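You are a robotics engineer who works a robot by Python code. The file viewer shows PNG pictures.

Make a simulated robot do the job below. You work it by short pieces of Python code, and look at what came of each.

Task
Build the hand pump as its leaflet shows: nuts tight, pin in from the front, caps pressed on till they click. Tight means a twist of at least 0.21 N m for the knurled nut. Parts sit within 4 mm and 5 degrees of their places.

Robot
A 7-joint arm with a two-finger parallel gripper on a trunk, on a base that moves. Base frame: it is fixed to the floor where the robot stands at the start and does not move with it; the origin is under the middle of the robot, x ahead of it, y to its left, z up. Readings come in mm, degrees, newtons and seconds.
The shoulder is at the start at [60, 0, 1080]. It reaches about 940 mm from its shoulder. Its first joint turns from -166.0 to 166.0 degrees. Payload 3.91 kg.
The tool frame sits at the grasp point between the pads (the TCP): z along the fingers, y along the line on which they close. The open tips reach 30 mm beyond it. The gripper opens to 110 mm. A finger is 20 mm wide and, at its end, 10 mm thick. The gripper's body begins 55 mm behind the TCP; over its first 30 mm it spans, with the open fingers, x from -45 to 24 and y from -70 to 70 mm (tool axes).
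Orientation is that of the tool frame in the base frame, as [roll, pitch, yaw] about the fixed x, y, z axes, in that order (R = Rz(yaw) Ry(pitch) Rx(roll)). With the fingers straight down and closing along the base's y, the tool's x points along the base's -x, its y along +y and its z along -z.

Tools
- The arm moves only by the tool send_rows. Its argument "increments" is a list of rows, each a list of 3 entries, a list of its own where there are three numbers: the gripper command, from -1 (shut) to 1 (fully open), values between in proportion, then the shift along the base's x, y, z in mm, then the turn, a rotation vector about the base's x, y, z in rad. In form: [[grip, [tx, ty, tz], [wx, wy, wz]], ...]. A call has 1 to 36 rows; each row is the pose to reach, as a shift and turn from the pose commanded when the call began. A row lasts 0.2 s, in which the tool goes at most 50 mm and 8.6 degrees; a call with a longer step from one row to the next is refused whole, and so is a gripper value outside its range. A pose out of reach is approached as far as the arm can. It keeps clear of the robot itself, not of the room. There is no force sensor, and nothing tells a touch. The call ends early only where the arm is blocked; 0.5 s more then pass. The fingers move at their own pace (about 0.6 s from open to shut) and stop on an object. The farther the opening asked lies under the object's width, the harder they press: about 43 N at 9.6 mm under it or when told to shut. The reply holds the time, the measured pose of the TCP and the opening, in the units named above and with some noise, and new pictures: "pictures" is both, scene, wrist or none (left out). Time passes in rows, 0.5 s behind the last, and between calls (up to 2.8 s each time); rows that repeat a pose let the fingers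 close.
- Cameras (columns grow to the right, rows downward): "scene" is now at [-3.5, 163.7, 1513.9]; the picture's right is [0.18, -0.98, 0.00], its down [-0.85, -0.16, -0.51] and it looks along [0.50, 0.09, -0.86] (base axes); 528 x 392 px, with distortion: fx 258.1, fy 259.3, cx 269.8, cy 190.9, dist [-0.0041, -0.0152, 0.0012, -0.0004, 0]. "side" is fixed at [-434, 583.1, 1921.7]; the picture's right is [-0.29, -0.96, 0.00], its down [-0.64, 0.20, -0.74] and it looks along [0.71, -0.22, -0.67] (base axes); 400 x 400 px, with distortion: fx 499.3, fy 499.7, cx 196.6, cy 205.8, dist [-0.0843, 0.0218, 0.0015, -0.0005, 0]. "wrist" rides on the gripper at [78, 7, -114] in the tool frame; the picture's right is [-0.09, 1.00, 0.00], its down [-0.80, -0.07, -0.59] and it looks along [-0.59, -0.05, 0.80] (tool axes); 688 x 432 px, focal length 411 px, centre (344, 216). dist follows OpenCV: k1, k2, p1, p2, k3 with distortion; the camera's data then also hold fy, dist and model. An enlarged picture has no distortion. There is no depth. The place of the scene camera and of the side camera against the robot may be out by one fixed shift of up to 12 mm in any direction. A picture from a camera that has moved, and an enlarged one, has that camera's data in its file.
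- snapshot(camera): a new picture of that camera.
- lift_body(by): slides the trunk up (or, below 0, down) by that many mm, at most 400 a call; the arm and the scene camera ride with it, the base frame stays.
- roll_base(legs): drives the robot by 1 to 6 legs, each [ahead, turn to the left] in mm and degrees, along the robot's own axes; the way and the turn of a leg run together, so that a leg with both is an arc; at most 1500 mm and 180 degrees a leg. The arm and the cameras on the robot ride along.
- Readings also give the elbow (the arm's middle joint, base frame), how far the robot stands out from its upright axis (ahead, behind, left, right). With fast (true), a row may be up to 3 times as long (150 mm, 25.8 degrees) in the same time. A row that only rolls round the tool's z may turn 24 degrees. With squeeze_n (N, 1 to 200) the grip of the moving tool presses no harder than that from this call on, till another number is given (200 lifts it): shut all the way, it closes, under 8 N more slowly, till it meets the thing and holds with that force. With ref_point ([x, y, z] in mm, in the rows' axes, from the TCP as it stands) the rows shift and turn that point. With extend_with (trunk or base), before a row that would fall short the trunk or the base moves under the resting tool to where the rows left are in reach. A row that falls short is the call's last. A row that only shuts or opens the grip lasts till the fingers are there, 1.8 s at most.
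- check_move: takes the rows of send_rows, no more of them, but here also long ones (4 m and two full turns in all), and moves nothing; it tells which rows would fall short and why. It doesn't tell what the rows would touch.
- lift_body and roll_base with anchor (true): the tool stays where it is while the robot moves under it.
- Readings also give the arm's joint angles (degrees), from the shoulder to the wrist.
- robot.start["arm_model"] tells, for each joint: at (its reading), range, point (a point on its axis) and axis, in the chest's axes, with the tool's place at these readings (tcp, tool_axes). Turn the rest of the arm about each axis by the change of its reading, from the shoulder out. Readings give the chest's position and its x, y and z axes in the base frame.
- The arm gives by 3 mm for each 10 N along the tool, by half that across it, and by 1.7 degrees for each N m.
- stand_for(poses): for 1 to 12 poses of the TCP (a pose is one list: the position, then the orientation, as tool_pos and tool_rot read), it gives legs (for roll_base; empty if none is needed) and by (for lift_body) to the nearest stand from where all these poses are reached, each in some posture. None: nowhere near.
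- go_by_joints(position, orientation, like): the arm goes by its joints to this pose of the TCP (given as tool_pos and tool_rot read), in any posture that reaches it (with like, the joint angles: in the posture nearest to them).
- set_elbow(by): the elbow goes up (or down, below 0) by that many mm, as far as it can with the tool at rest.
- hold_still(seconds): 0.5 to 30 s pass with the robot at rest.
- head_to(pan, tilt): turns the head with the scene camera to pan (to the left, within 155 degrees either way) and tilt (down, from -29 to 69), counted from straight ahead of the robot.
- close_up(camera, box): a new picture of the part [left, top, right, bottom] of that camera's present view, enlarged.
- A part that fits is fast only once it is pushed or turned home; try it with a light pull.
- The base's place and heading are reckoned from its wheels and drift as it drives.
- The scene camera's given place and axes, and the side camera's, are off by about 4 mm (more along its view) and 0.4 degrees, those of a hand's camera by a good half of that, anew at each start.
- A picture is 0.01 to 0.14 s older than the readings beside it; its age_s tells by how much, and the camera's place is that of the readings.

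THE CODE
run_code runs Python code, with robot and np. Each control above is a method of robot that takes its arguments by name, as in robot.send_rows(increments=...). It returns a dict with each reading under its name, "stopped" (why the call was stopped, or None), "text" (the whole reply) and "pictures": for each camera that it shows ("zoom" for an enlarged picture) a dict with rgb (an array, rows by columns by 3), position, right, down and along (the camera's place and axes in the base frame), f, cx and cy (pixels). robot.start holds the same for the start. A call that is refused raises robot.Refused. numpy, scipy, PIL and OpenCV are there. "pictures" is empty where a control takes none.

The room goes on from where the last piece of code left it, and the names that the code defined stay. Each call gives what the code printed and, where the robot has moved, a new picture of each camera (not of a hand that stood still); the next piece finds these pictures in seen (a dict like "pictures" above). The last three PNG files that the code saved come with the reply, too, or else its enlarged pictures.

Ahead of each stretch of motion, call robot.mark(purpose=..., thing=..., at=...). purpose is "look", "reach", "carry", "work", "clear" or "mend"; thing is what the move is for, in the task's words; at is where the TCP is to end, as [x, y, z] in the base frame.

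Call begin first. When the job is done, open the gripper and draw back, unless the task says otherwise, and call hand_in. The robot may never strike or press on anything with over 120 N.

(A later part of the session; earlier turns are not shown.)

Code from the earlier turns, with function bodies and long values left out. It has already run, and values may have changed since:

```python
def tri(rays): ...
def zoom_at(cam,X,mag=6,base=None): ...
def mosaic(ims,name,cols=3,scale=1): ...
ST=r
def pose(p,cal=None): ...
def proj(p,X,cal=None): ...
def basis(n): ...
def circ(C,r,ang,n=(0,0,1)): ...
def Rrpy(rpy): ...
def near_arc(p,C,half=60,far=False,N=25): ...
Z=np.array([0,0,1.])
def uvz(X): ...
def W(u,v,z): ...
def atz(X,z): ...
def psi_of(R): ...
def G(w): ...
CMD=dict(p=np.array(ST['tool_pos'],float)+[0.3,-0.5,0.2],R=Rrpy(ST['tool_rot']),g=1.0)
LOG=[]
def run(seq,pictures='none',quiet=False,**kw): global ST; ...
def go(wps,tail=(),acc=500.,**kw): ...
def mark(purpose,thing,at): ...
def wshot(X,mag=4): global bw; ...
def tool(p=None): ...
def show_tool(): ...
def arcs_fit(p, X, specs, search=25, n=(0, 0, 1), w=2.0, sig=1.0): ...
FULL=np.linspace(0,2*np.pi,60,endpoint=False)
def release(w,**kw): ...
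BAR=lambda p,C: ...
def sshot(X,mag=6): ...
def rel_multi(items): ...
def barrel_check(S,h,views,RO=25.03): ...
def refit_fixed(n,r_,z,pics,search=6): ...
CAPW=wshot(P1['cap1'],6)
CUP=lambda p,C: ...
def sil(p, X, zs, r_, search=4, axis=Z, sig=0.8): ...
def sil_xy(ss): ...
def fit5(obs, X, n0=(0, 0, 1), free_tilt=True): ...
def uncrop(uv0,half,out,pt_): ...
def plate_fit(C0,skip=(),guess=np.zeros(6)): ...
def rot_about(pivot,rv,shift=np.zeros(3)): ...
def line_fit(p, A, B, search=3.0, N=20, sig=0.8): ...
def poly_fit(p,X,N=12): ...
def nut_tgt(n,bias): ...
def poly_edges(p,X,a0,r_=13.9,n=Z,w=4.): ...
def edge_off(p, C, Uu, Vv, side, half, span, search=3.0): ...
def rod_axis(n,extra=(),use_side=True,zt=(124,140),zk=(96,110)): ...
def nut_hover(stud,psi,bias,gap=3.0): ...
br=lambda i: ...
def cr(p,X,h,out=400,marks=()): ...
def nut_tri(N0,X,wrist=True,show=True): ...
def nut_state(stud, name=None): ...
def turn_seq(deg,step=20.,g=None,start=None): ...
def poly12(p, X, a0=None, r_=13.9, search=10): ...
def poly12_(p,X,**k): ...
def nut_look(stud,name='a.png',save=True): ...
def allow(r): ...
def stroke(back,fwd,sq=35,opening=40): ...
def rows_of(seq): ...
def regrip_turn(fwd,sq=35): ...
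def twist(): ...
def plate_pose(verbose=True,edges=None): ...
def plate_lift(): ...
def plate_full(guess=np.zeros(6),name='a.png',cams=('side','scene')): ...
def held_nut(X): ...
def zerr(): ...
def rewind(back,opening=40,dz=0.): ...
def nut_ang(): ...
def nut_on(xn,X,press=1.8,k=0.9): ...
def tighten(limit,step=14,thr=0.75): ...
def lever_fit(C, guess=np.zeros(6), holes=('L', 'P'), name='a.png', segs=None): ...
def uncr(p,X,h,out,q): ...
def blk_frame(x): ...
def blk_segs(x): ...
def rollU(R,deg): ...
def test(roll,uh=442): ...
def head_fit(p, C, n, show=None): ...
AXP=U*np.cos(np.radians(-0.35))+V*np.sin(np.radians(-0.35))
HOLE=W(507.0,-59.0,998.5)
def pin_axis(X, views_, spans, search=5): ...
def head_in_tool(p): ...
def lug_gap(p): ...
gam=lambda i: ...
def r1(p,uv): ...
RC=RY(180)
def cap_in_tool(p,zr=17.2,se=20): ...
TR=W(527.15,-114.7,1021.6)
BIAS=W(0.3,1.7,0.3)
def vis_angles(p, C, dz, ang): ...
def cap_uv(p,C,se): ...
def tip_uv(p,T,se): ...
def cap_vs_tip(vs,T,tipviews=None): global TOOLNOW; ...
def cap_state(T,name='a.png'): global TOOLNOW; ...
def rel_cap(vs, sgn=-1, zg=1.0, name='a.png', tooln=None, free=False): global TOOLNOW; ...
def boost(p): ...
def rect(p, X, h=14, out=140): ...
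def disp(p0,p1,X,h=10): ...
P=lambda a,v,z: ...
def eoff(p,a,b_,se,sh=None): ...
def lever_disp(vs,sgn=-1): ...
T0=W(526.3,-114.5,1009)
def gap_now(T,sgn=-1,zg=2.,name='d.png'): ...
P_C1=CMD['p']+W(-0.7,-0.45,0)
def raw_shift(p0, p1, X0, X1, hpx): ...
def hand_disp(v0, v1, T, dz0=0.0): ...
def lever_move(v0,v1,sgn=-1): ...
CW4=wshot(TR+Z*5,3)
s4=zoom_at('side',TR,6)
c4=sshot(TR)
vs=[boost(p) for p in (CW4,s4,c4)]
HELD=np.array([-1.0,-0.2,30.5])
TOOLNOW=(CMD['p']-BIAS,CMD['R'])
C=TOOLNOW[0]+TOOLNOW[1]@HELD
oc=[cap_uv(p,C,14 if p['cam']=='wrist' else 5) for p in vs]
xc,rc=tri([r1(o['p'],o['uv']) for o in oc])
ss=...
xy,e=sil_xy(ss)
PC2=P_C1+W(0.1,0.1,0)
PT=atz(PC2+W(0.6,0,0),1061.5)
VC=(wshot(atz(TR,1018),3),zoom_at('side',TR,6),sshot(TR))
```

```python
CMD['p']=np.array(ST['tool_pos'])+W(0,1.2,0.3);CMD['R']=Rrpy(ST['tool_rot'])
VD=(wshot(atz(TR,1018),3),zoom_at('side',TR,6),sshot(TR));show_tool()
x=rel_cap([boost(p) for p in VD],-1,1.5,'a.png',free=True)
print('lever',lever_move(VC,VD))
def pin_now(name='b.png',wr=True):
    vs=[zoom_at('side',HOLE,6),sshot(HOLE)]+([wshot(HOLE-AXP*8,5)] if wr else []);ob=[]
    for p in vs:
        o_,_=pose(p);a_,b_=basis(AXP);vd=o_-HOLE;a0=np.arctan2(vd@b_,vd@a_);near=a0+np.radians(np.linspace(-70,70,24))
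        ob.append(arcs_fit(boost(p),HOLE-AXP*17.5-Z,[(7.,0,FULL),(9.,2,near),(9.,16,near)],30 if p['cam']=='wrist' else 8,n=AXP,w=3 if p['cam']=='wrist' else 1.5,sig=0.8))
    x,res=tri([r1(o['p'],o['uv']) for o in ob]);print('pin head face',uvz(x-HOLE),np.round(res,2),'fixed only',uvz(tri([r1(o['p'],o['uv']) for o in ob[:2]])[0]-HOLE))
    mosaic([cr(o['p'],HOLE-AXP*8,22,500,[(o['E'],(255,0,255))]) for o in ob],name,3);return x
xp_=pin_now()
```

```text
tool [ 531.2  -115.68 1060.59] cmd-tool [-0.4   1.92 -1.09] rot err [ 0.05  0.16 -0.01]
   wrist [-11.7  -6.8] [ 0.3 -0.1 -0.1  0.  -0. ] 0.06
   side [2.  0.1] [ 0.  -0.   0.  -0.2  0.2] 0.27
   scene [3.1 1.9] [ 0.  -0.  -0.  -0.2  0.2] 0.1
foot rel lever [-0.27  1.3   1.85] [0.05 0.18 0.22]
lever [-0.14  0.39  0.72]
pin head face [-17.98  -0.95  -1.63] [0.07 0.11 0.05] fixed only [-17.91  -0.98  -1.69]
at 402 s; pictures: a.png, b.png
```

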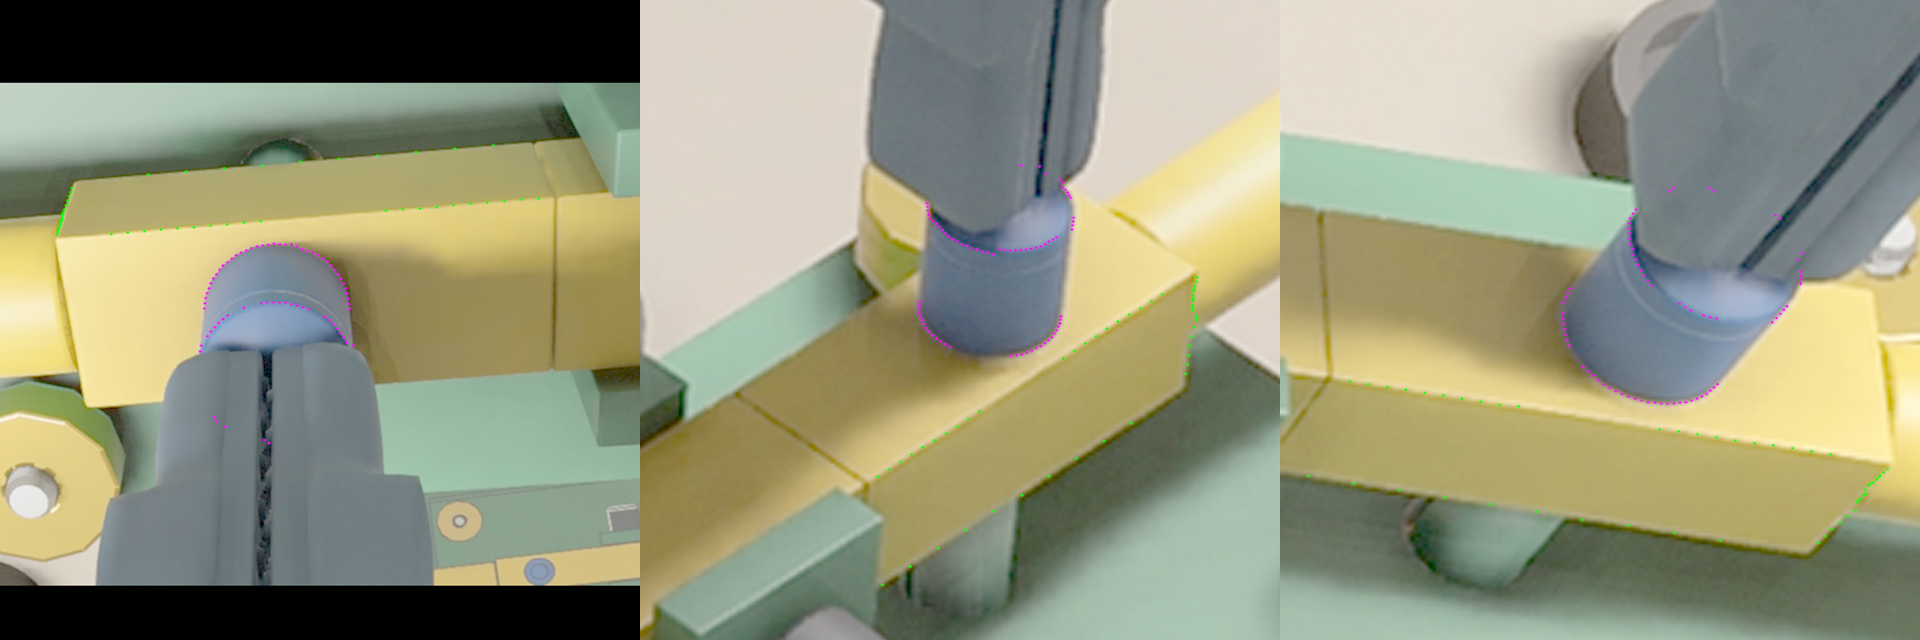

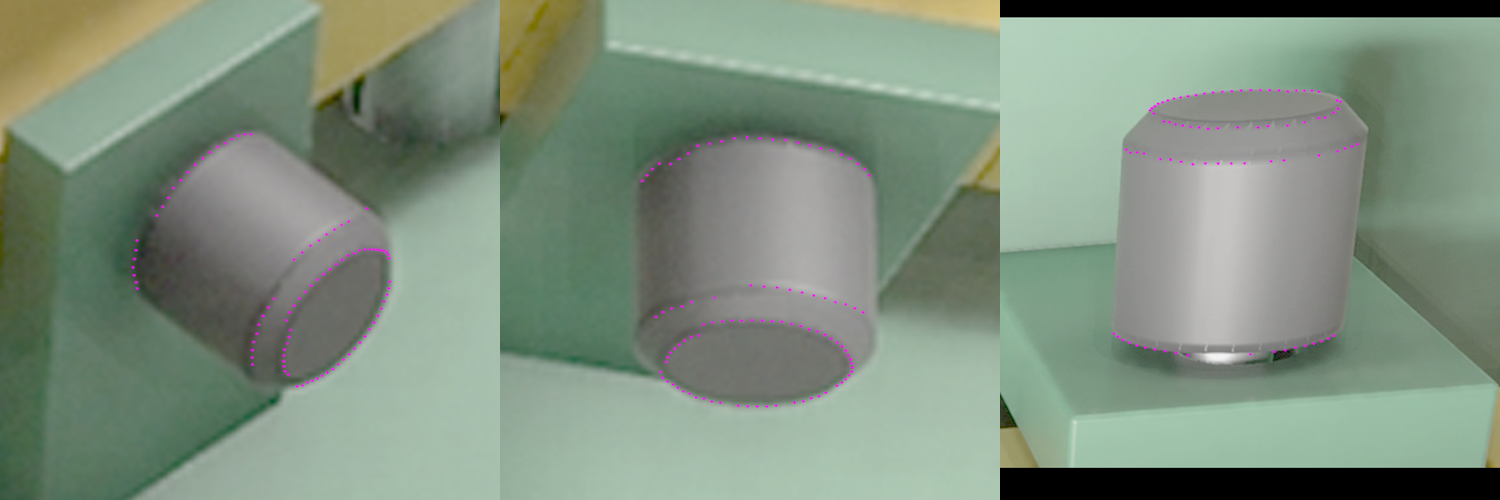

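```python
vs=[boost(p) for p in VD];TOOLNOW=(TR+Z*500,RC)
oc=[arcs_fit(p,W(526,-113.8,1011),[(9.,16,near_arc(p,TR,60)),(9.,0,near_arc(p,TR,85))],14 if p['cam']=='wrist' else 5,w=3 if p['cam']=='wrist' else 1.5,sig=1.0) for p in vs]
xc,rc=tri([r1(o['p'],o['uv']) for o in oc]);print('cap',uvz(xc),np.round(rc,2))
pt,Rt=tool(VD[0]);o_,d_=r1(oc[0]['p'],oc[0]['uv']);xw=o_+d_*((xc[2]-o_[2])/d_[2]);print('cap - tool',uvz(xw-pt))
dl=uvz(xw-pt);PG2=CMD['p']+W(dl[0],dl[1],0);PG2[2]=1042.5;print(uvz(PG2))
```

```text
cap [ 526.57 -115.04 1009.93] [0.37 0.36 0.15]
cap - tool [ -4.99   0.48 -50.66]
[ 525.81 -113.28 1042.5 ]
at 402 s; pictures: none, as the robot has not moved
```

```python
PG2=W(526.2,-113.3,1042.5)
mark('reach','blue cap',PG2)
go([dict(p=atz(PG2,1062),R=RC,g=G(30),v=15,r=0)])
go([dict(p=PG2,v=60)],tail=[-1],squeeze_n=30)
x,q,VE=gap_now(TR);print('gripped',x,q)
mark('work','blue cap',PG2+Z*3.3)
go([dict(p=PG2+Z*3.3,v=10)])
x,q,VF=gap_now(TR);print('pulled',x,q)
print('lever moved',lever_move(VE,VF),'since before',lever_move(VC,VE))
print('hand moved',np.linalg.lstsq(*hand_disp(VE,VF,TR,1.5)[:2],rcond=None)[0])
mosaic([cr(v[k],atz(TR,1005),40,600) for k in (1,2) for v in (VE,VF)],'a.png',2)
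```

```text
rows 2 t 403.2 uvz [ 526.37 -114.08 1061.4 ] err [ 0.17 -0.78 -0.6 ] [ 0.    0.1  -0.03] w 30.6 j [-70.1, -14.4, -76.9, 131.9, -17.7, 52.8, 4.7] chest 1078.3
rows 4 t 404.9 uvz [ 526.08 -113.51 1042.  ] err [-0.12 -0.21 -0.5 ] [ 0.    0.1  -0.03] w 16.8 j [-77.1, -12.3, -85.4, 133.6, -16.5, 48.7, 3.0] chest 1078.4
gripped [-0.71  0.58  2.46] [-0.13 -0.25 17.2 ]
rows 2 t 405.6 uvz [ 526.71 -114.56 1045.  ] err [ 0.51 -1.26 -0.8 ] [ 0.1   0.1  -0.13] w 16.8 j [-75.6, -12.4, -83.8, 133.4, -16.4, 49.2, 3.1] chest 1078.3
pulled [-0.81  0.55  2.66] [-0.13 -0.21 17.2 ]
lever moved [-0.43  0.45  3.21] since before [0.25 0.32 0.29]
hand moved [-0.08 -0.18  2.03]
at 406 s; pictures: scene, wrist, side, d.png, a.png
```

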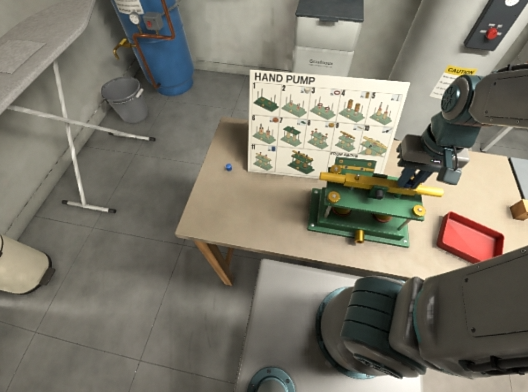

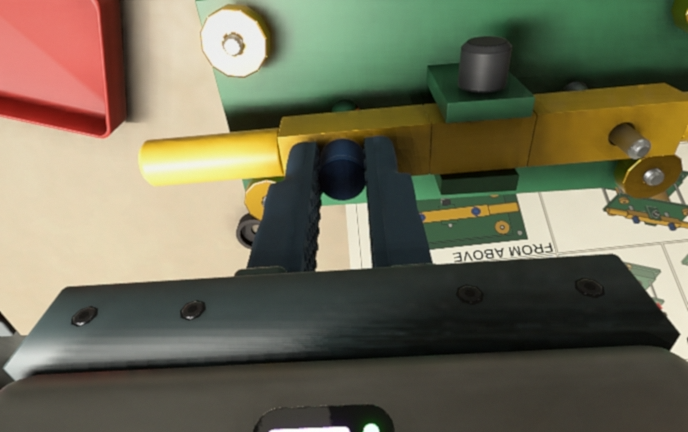

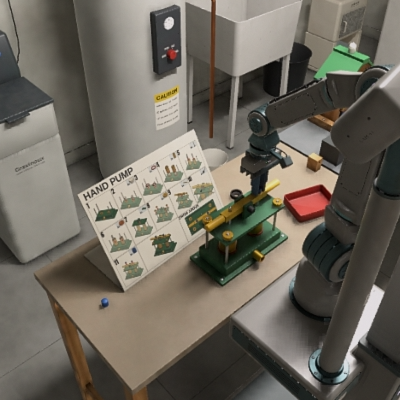

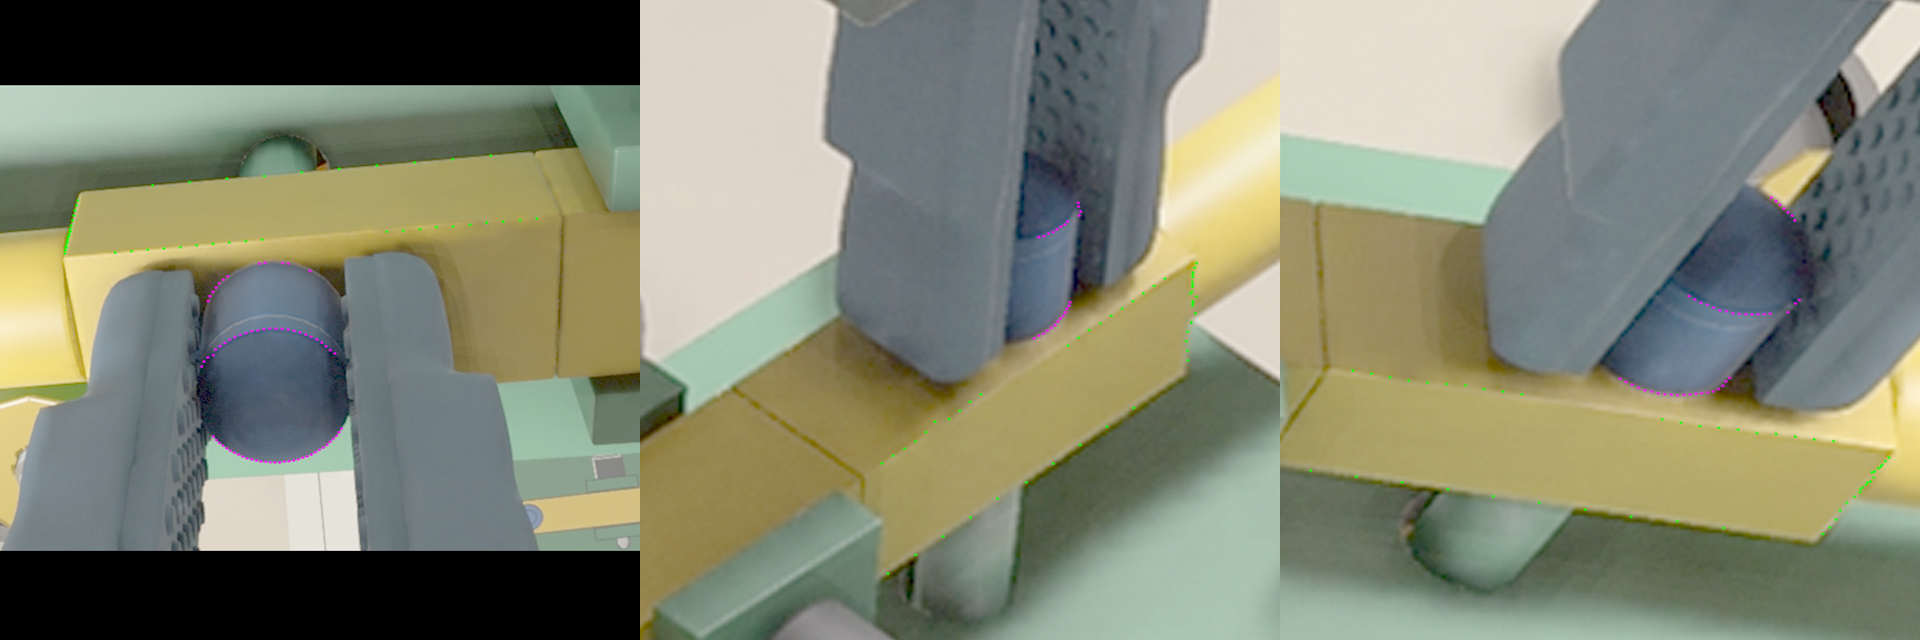

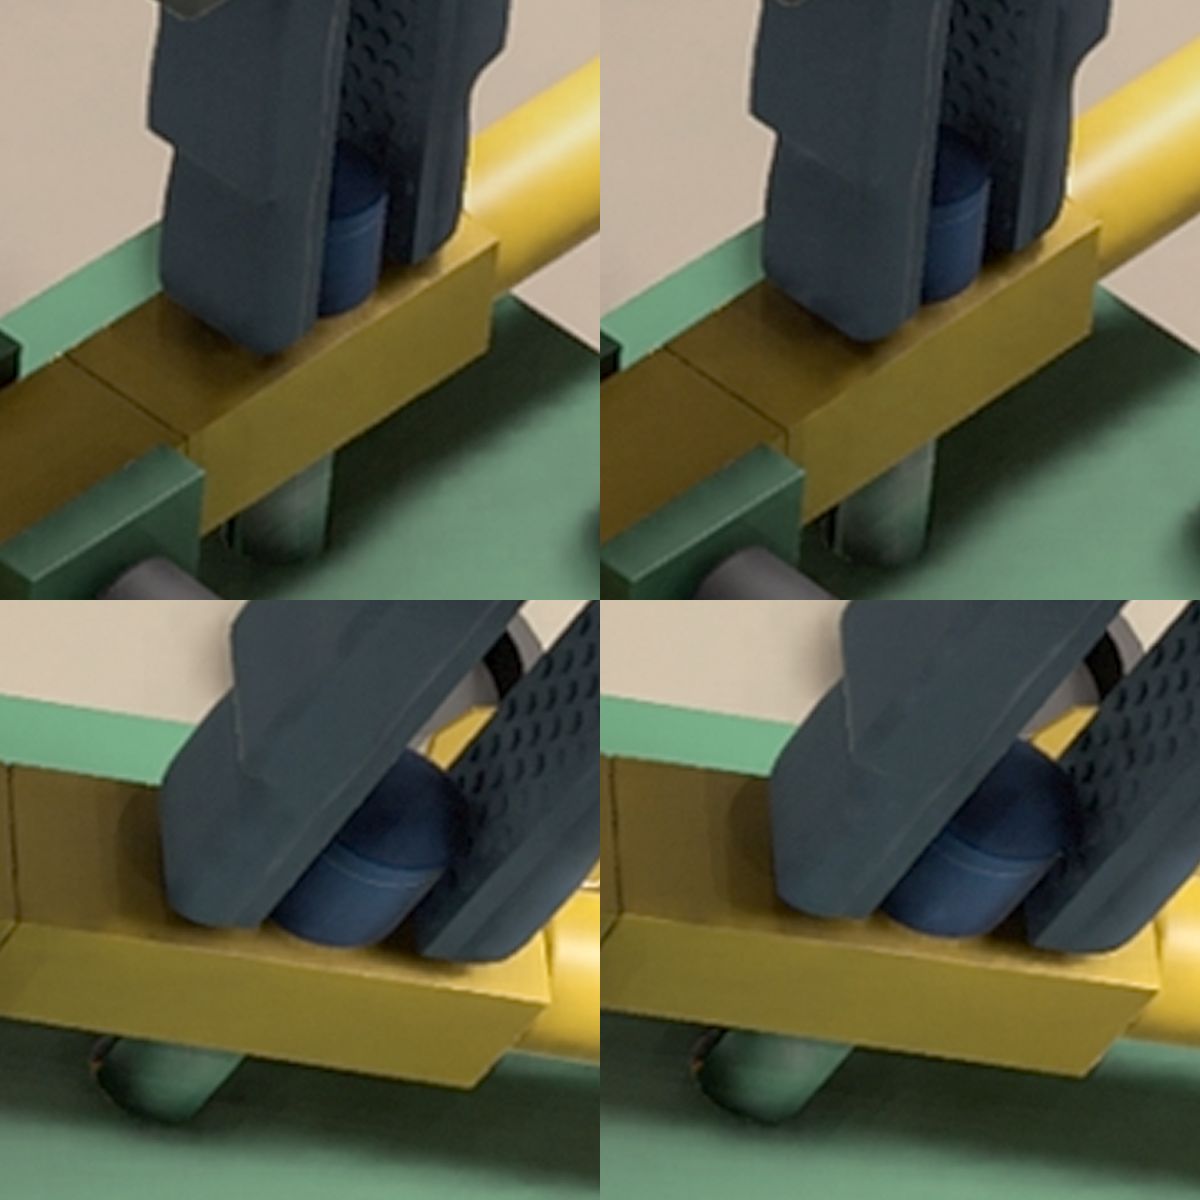

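```python
mark('work','blue cap',PG2+Z*5.5)
go([dict(p=PG2+Z*5.5,v=10)])
x,q,VG=gap_now(TR,zg=4);print('pulled',x,q)
print('lever moved',lever_move(VF,VG))
print('hand moved',np.linalg.lstsq(*hand_disp(VF,VG,TR,1.)[:2],rcond=None)[0])
mosaic([cr(v[k],atz(TR,1005),40,600) for k in (1,2) for v in (VE,VF,VG)],'a.png',3)
```

```text
rows 2 t 406.3 uvz [ 526.54 -114.7  1048.3 ] err [ 0.34 -1.4   0.3 ] [ 0.   -0.   -0.13] w 16.8 j [-74.5, -12.6, -82.5, 133.2, -16.5, 49.7, 3.1] chest 1078.5
pulled [-0.06  0.82  7.23] [-0.14 -0.2  17.2 ]
lever moved [ 0.21 -0.36 -3.4 ]
hand moved [ 0.51 -0.38 -2.91]
at 406 s; pictures: scene, wrist, side, d.png, a.png
```

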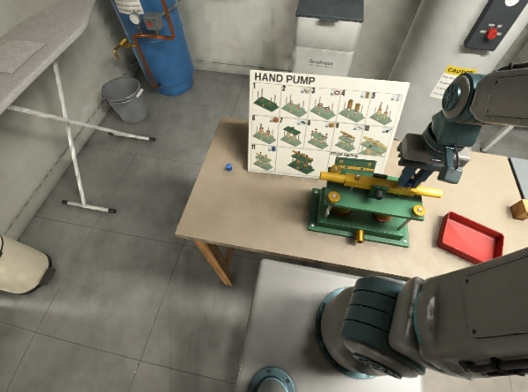

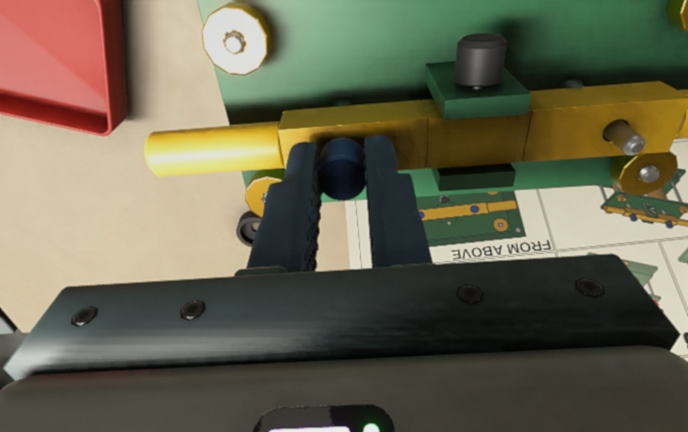

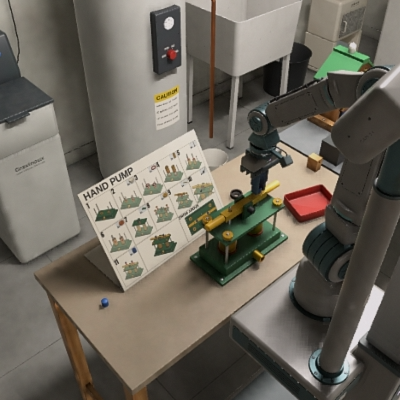

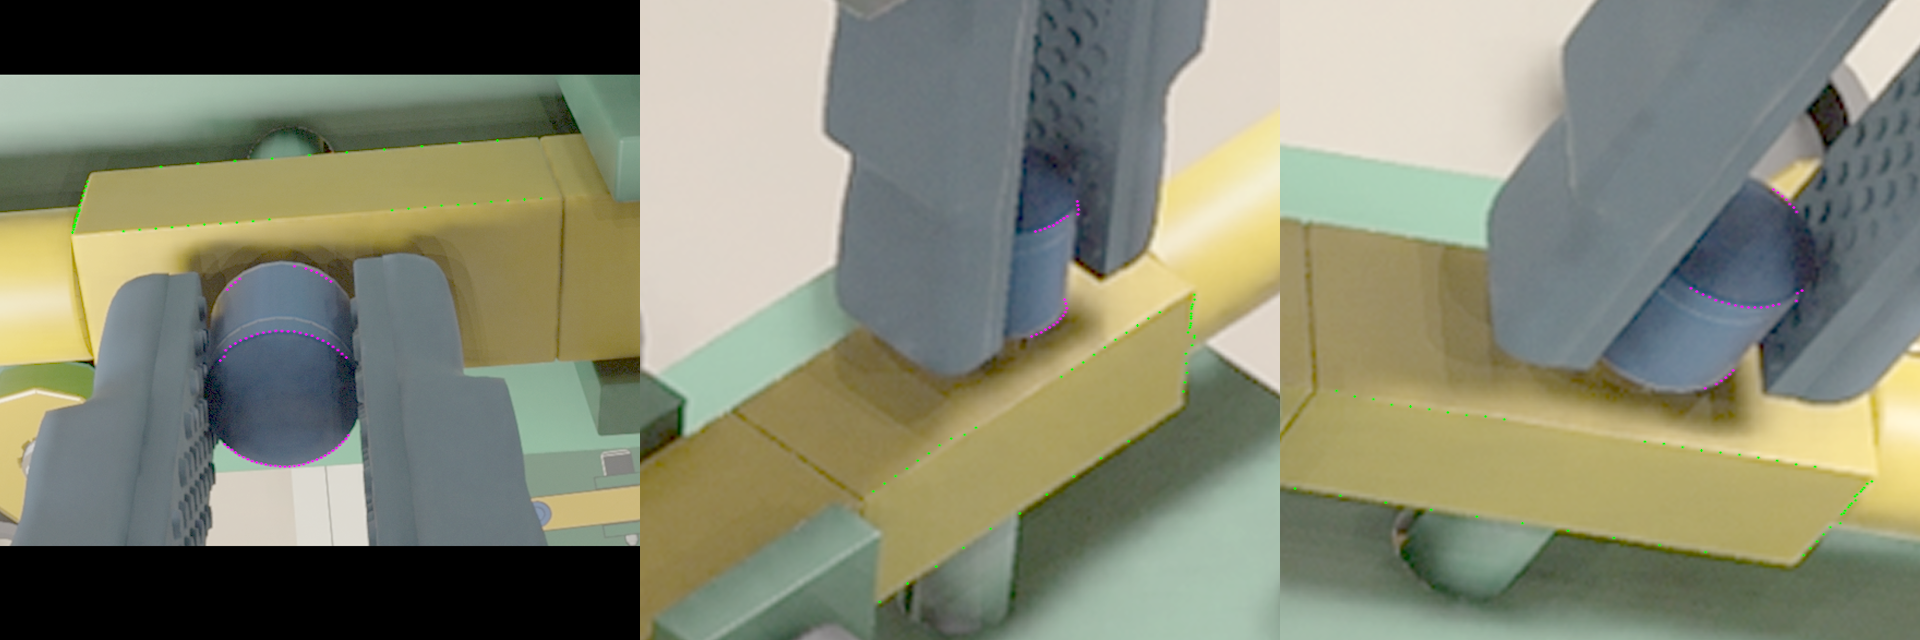

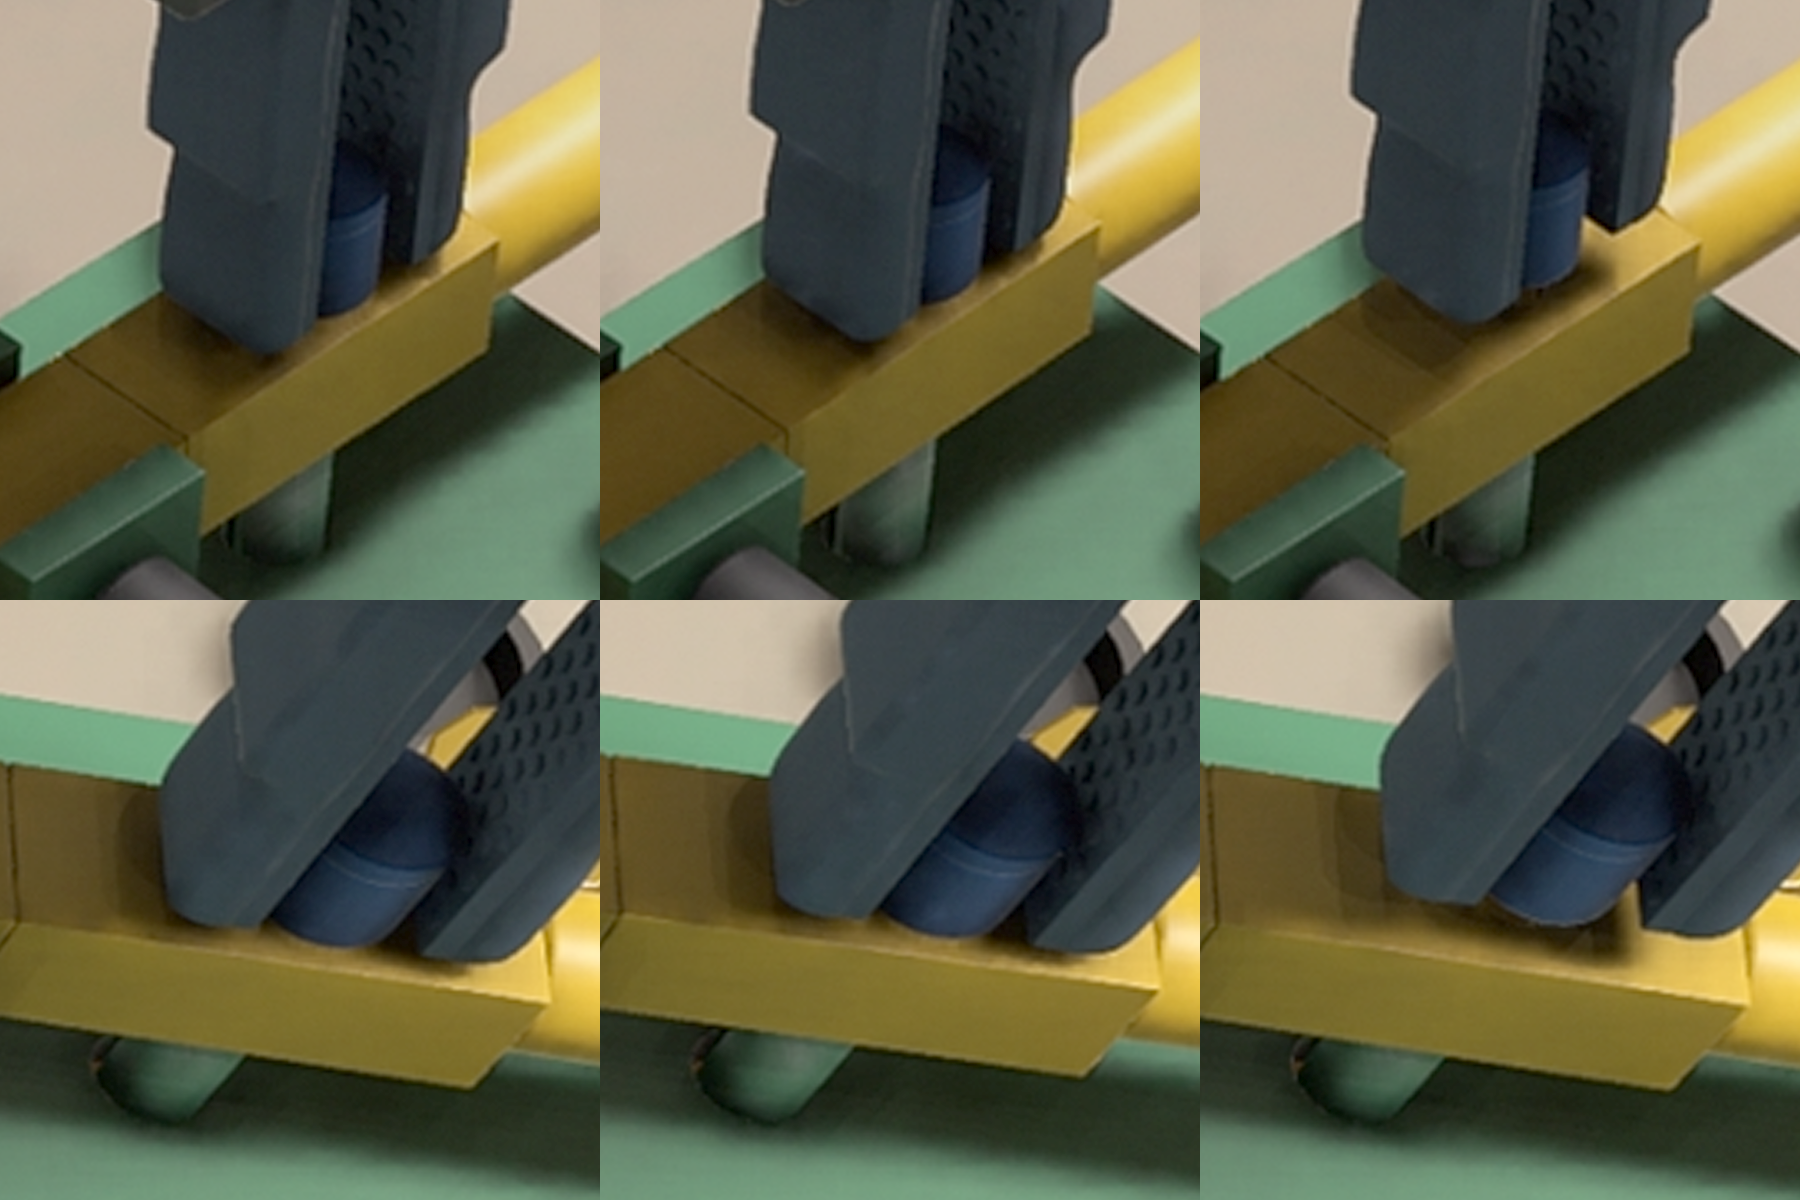

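```python
PS2=W(527.0,-113.2,1042.2)    # seat, unloaded
mark('mend','blue cap',PS2+Z*24)
go([dict(p=atz(CMD['p']+W(0.4,0,0),PS2[2]+24),v=70)],squeeze_n=43)
mark('work','blue cap',PS2-Z*9)
go([dict(p=PS2+Z*6,v=60,r=0),dict(p=PS2-Z*9,v=22)])
x,q,VH=gap_now(TR);print('pressed',x,q)
slip=-(q[0]+0.13)*131/79;print('slip',slip)
```

```text
rows 3 t 407.1 uvz [ 527.45 -114.12 1066.4 ] err [ 0.85 -0.82  0.2 ] [-0.1   0.   -0.13] w 16.4 j [-68.5, -14.3, -75.2, 131.4, -17.3, 53.6, 4.4] chest 1078.4
rows 6 t 408.8 uvz [ 528.99 -113.61 1040.7 ] err [ 1.99 -0.41  7.5 ] [-0.1  -0.1  -0.13] w 16.5 j [-80.0, -11.1, -88.8, 133.2, -15.1, 48.0, 1.6] chest 1079.2
pressed [0.01 0.69 1.8 ] [-0.6  -0.24 17.2 ]
slip 0.7773853630015246
at 409 s; pictures: scene, wrist, side, d.png
```

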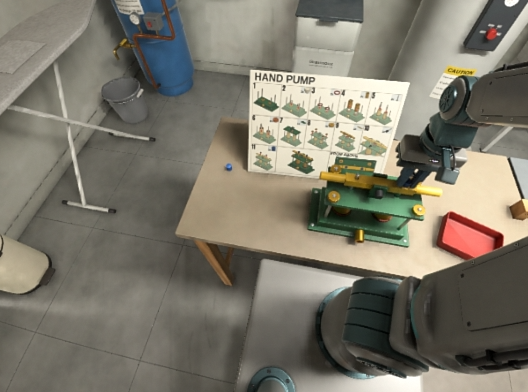

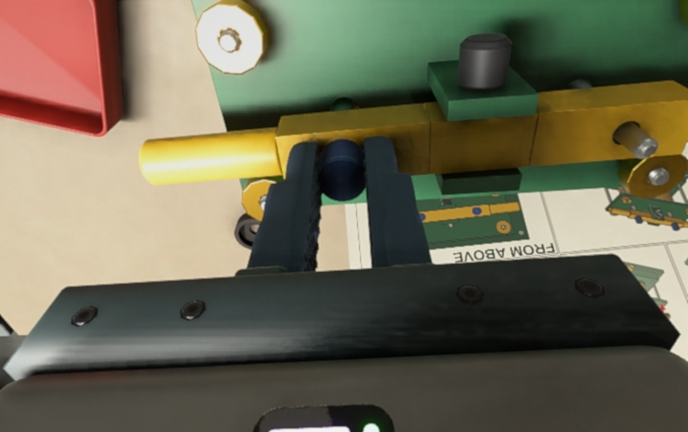

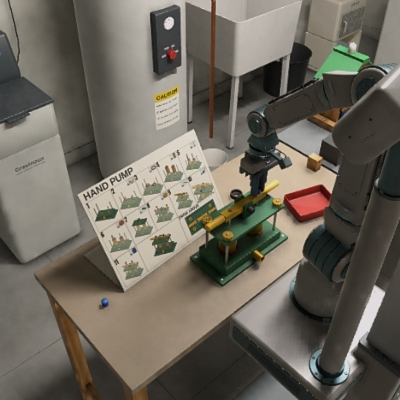

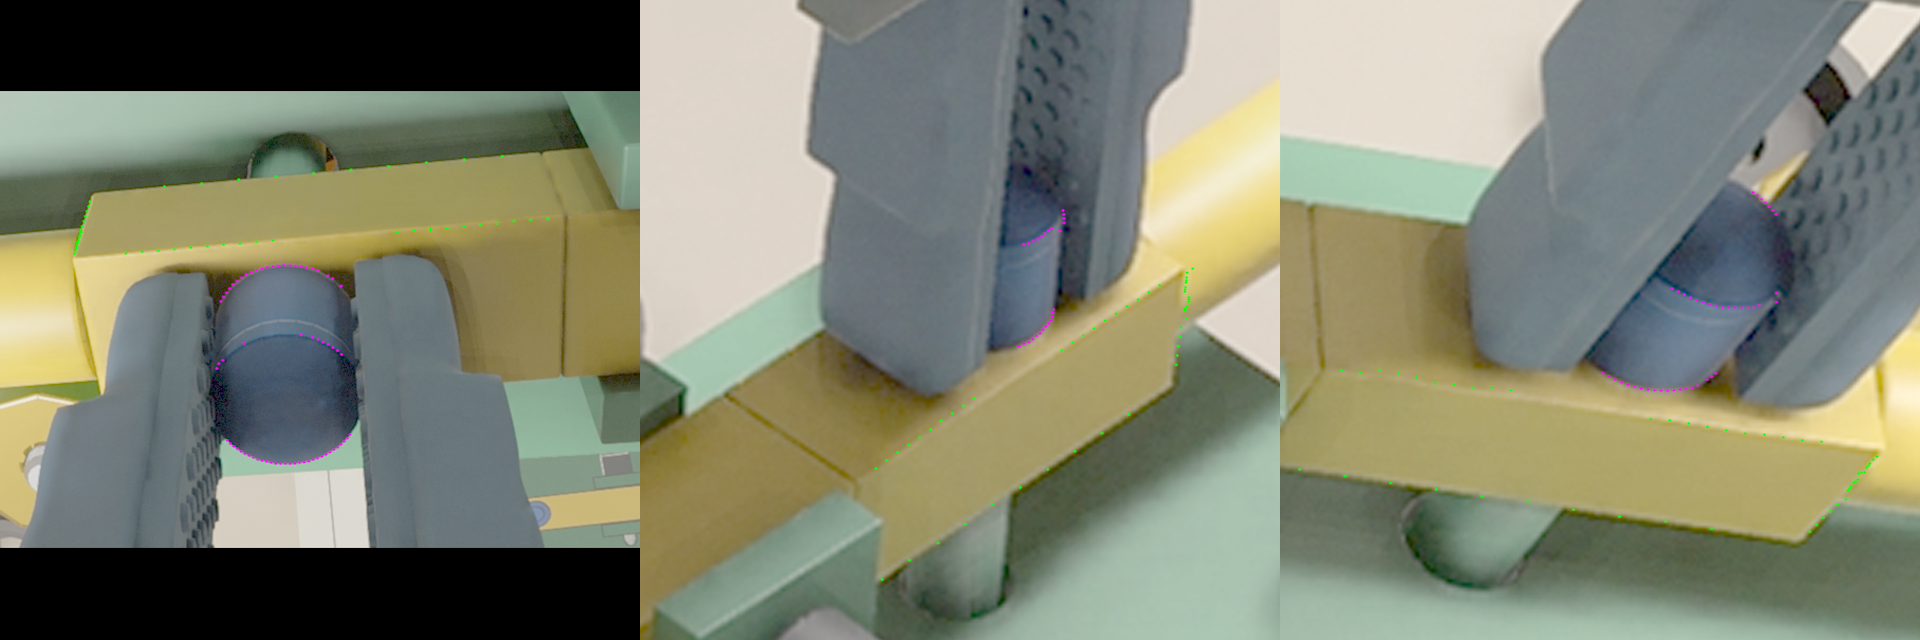

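```python
tg=atz(PS2+W(0.4,0,0),1043.7)
mark('work','blue cap',tg)
go([dict(p=tg,v=15)])
x,q,VI=gap_now(TR);print('pulled',x,q)
print('lever moved',lever_move(VH,VI))
print('hand moved',np.linalg.lstsq(*hand_disp(VH,VI,TR,1.5)[:2],rcond=None)[0])
mosaic([cr(v[k],atz(TR,1005),40,600) for k in (1,2) for v in (VH,VI)],'a.png',2)
```

```text
rows 4 t 410.1 uvz [ 527.57 -114.83 1042.4 ] err [ 0.17 -1.63 -1.3 ] [-0.   -0.1  -0.13] w 16.4 j [-76.6, -11.2, -85.4, 133.4, -15.1, 48.4, 1.5] chest 1080.1
pulled [-0.35  0.58  2.83] [-0.61 -0.22 17.2 ]
lever moved [-0.71 -0.28  1.67]
hand moved [-0.64 -0.3   1.47]
at 410 s; pictures: scene, wrist, side, d.png, a.png
```

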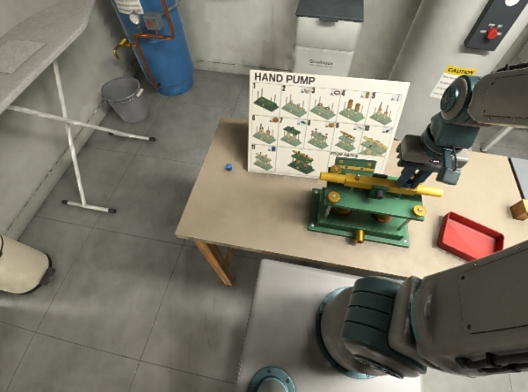

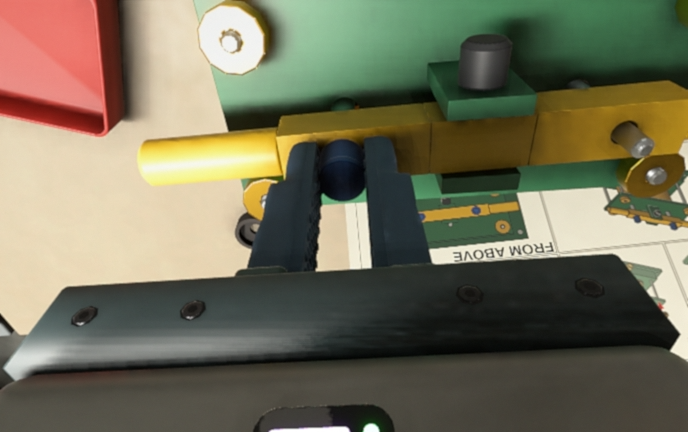

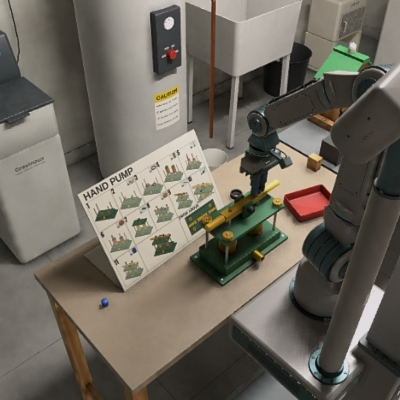

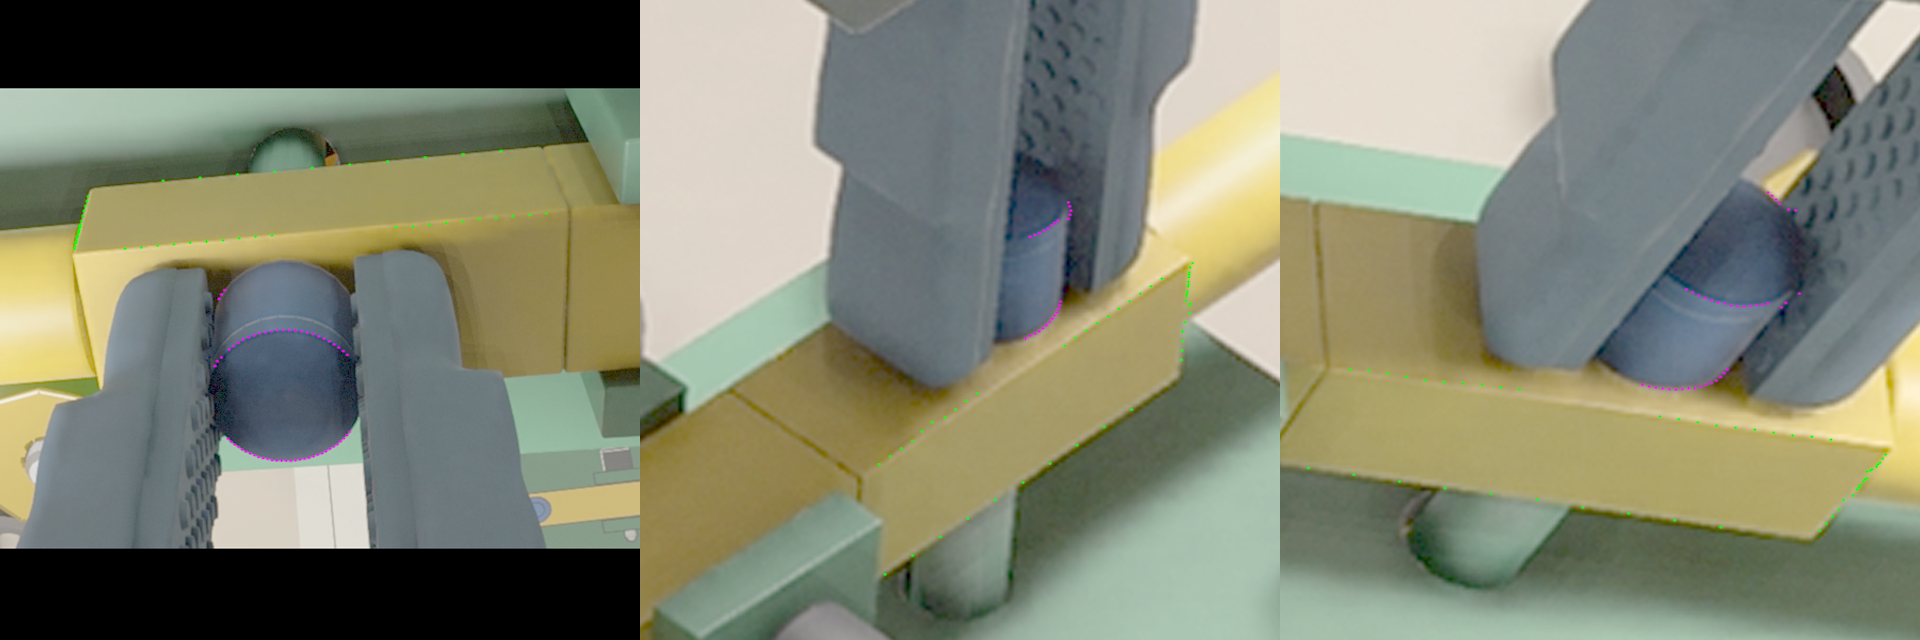

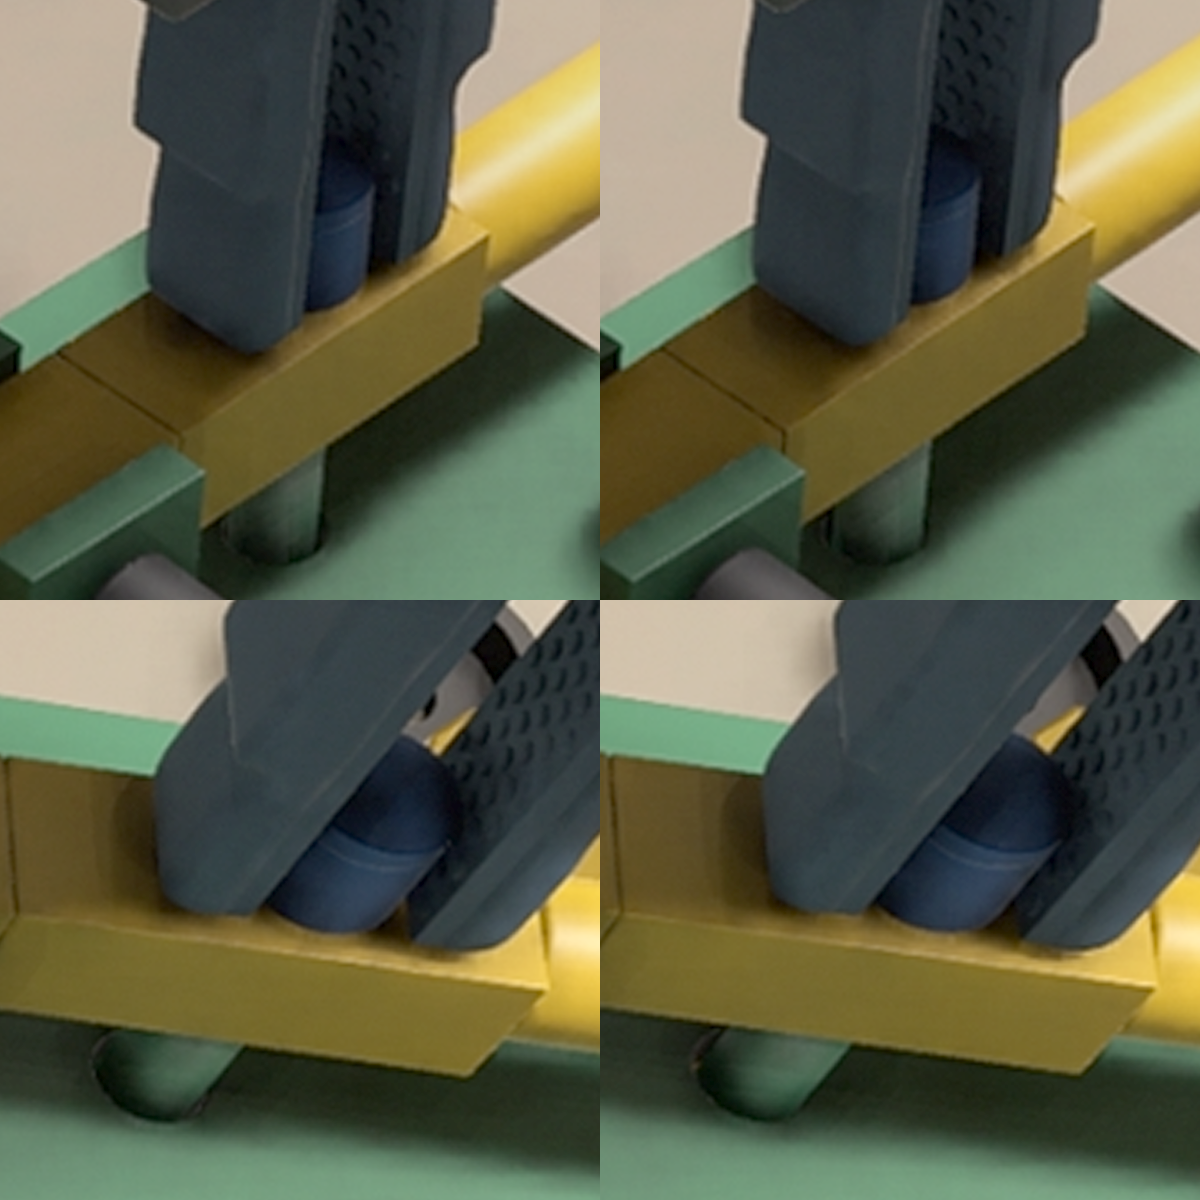

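```python
Xc=W(625.3,355.6,835.9)
cviews=[zoom_at('side',Xc,6),sshot(Xc),CAPW]
for it in range(2):
    ob=[arcs_fit(p,Xc,[(9.,0,FULL)],se,w=ww) for p,se,ww in zip(cviews,(10,12,50),(2,2,5))]
    Xc,res=tri([r1(o['p'],o['uv']) for o in ob]);print(uvz(Xc),np.round(res,2),[round(o['rms'],2) for o in ob])
CAP1=Xc.copy()
mosaic([cr(o['p'],Xc-Z*5,25,450,[(o['E'],(255,0,255)),(proj(o['p'],circ(o['C']-Z*16,9,FULL[::2])),(0,255,0))]) for o in ob],'a.png',3)
for i,l in enumerate(LOG):
    p_=uvz(l['cmd']['p'])
    if p_[1]>60 or (i+1<len(LOG) and uvz(LOG[i+1]['cmd']['p'])[1]>200) or (i>0 and uvz(LOG[i-1]['cmd']['p'])[1]>200):
        print(i,np.round(p_),round(psi_of(l['cmd']['R'])),l['r']['joint angles'],np.round(uvz(l['r']['elbow'])))
```

```text
[625.63 356.47 835.44] [0.11 0.08 0.03] [0.07, 0.08, 0.05]
[625.63 356.47 835.44] [0. 0. 0.] [0.15, 0.1, 0.05]
16 [528.  -5. 895.] 90 [-41.3, 25.5, -40.0, 142.4, 43.7, 23.7, 53.0] [ 380.   73. 1409.]
17 [697. 383. 908.] 90 [-63.8, 65.8, -43.0, 60.3, 28.0, 74.8, 118.8] [ 402.  276. 1208.]
18 [ 528. -106.  982.] 90 [-110.9, -20.0, -107.1, 139.9, -49.6, 47.4, 132.0] [ 306. -152. 1436.]
20 [ 529. -107.  957.] 90 [-117.4, -24.0, -113.7, 140.8, -56.6, 46.1, 138.7] [ 331. -169. 1421.]
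21 [736. 406. 993.] 112 [-58.7, 66.0, -40.4, 41.1, 17.0, 85.8, 103.6] [ 428.  259. 1210.]
22 [781. 366. 908.] 112 [-53.7, 72.0, -38.7, 42.8, 17.6, 76.8, 100.9] [ 459.  252. 1169.]
23 [528.   4. 980.] 90 [-75.0, 19.9, -62.4, 137.1, -2.9, 38.3, 105.7] [ 293.   98. 1430.]
25 [527.   3. 958.] 90 [-71.0, 23.3, -58.4, 138.2, 0.3, 34.2, 103.7] [ 308.  115. 1422.]
26 [577. 318. 928.] 90 [-73.9, 40.4, -39.2, 105.5, 34.2, 46.6, 107.0] [ 316.  219. 1352.]
27 [ 529. -115. 1075.] 90 [-74.4, -23.6, -75.1, 130.6, -27.1, 58.7, 105.5] [ 215. -179. 1431.]
29 [ 528. -114.  994.] 90 [-94.3, -22.7, -99.2, 137.1, -33.5, 44.1, 109.7] [ 271. -182. 1431.]
30 [567. 396. 928.] 90 [-81.1, 48.7, -44.9, 93.6, 40.0, 55.1, 112.2] [ 294.  262. 1309.]
31 [ 528.   -4. 1075.] 90 [-89.8, -22.1, -71.4, 132.0, -24.8, 57.8, 123.7] [ 257. -166. 1437.]
41 [ 528. -119.  988.] 270 [-87.7, -44.2, -91.6, 135.1, -41.8, 52.7, -65.4] [ 246. -299. 1352.]
42 [468. 265. 870.] 271 [-82.2, 36.9, -37.4, 128.3, 47.6, 29.6, -84.1] [ 279.  217. 1363.]
43 [ 528.  -59. 1049.] 270 [-90.8, -33.8, -76.9, 134.5, -38.3, 60.4, -52.1] [ 262. -239. 1402.]
51 [579. 148. 853.] 196 [-157.2, -57.7, -117.5, 125.6, -74.4, 51.2, 73.2] [ 538. -130. 1268.]
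101 [ 567. -157.  998.] 137 [-97.9, -30.7, -104.4, 128.3, -39.7, 50.7, 62.2] [ 286. -228. 1406.]
102 [570. 213. 990.] 170 [-74.6, 26.3, -47.7, 118.1, 26.5, 46.5, 21.3] [ 299.  143. 1410.]
103 [570. 213. 853.] 170 [-61.5, 40.9, -31.5, 120.9, 43.0, 29.7, 7.8] [ 367.  196. 1346.]
104 [ 488.   40. 1019.] 20 [-84.4, -7.9, -65.5, 141.7, -11.0, 42.2, -172.5] [ 253.  -72. 1460.]
at 410 s; pictures: a.png
```

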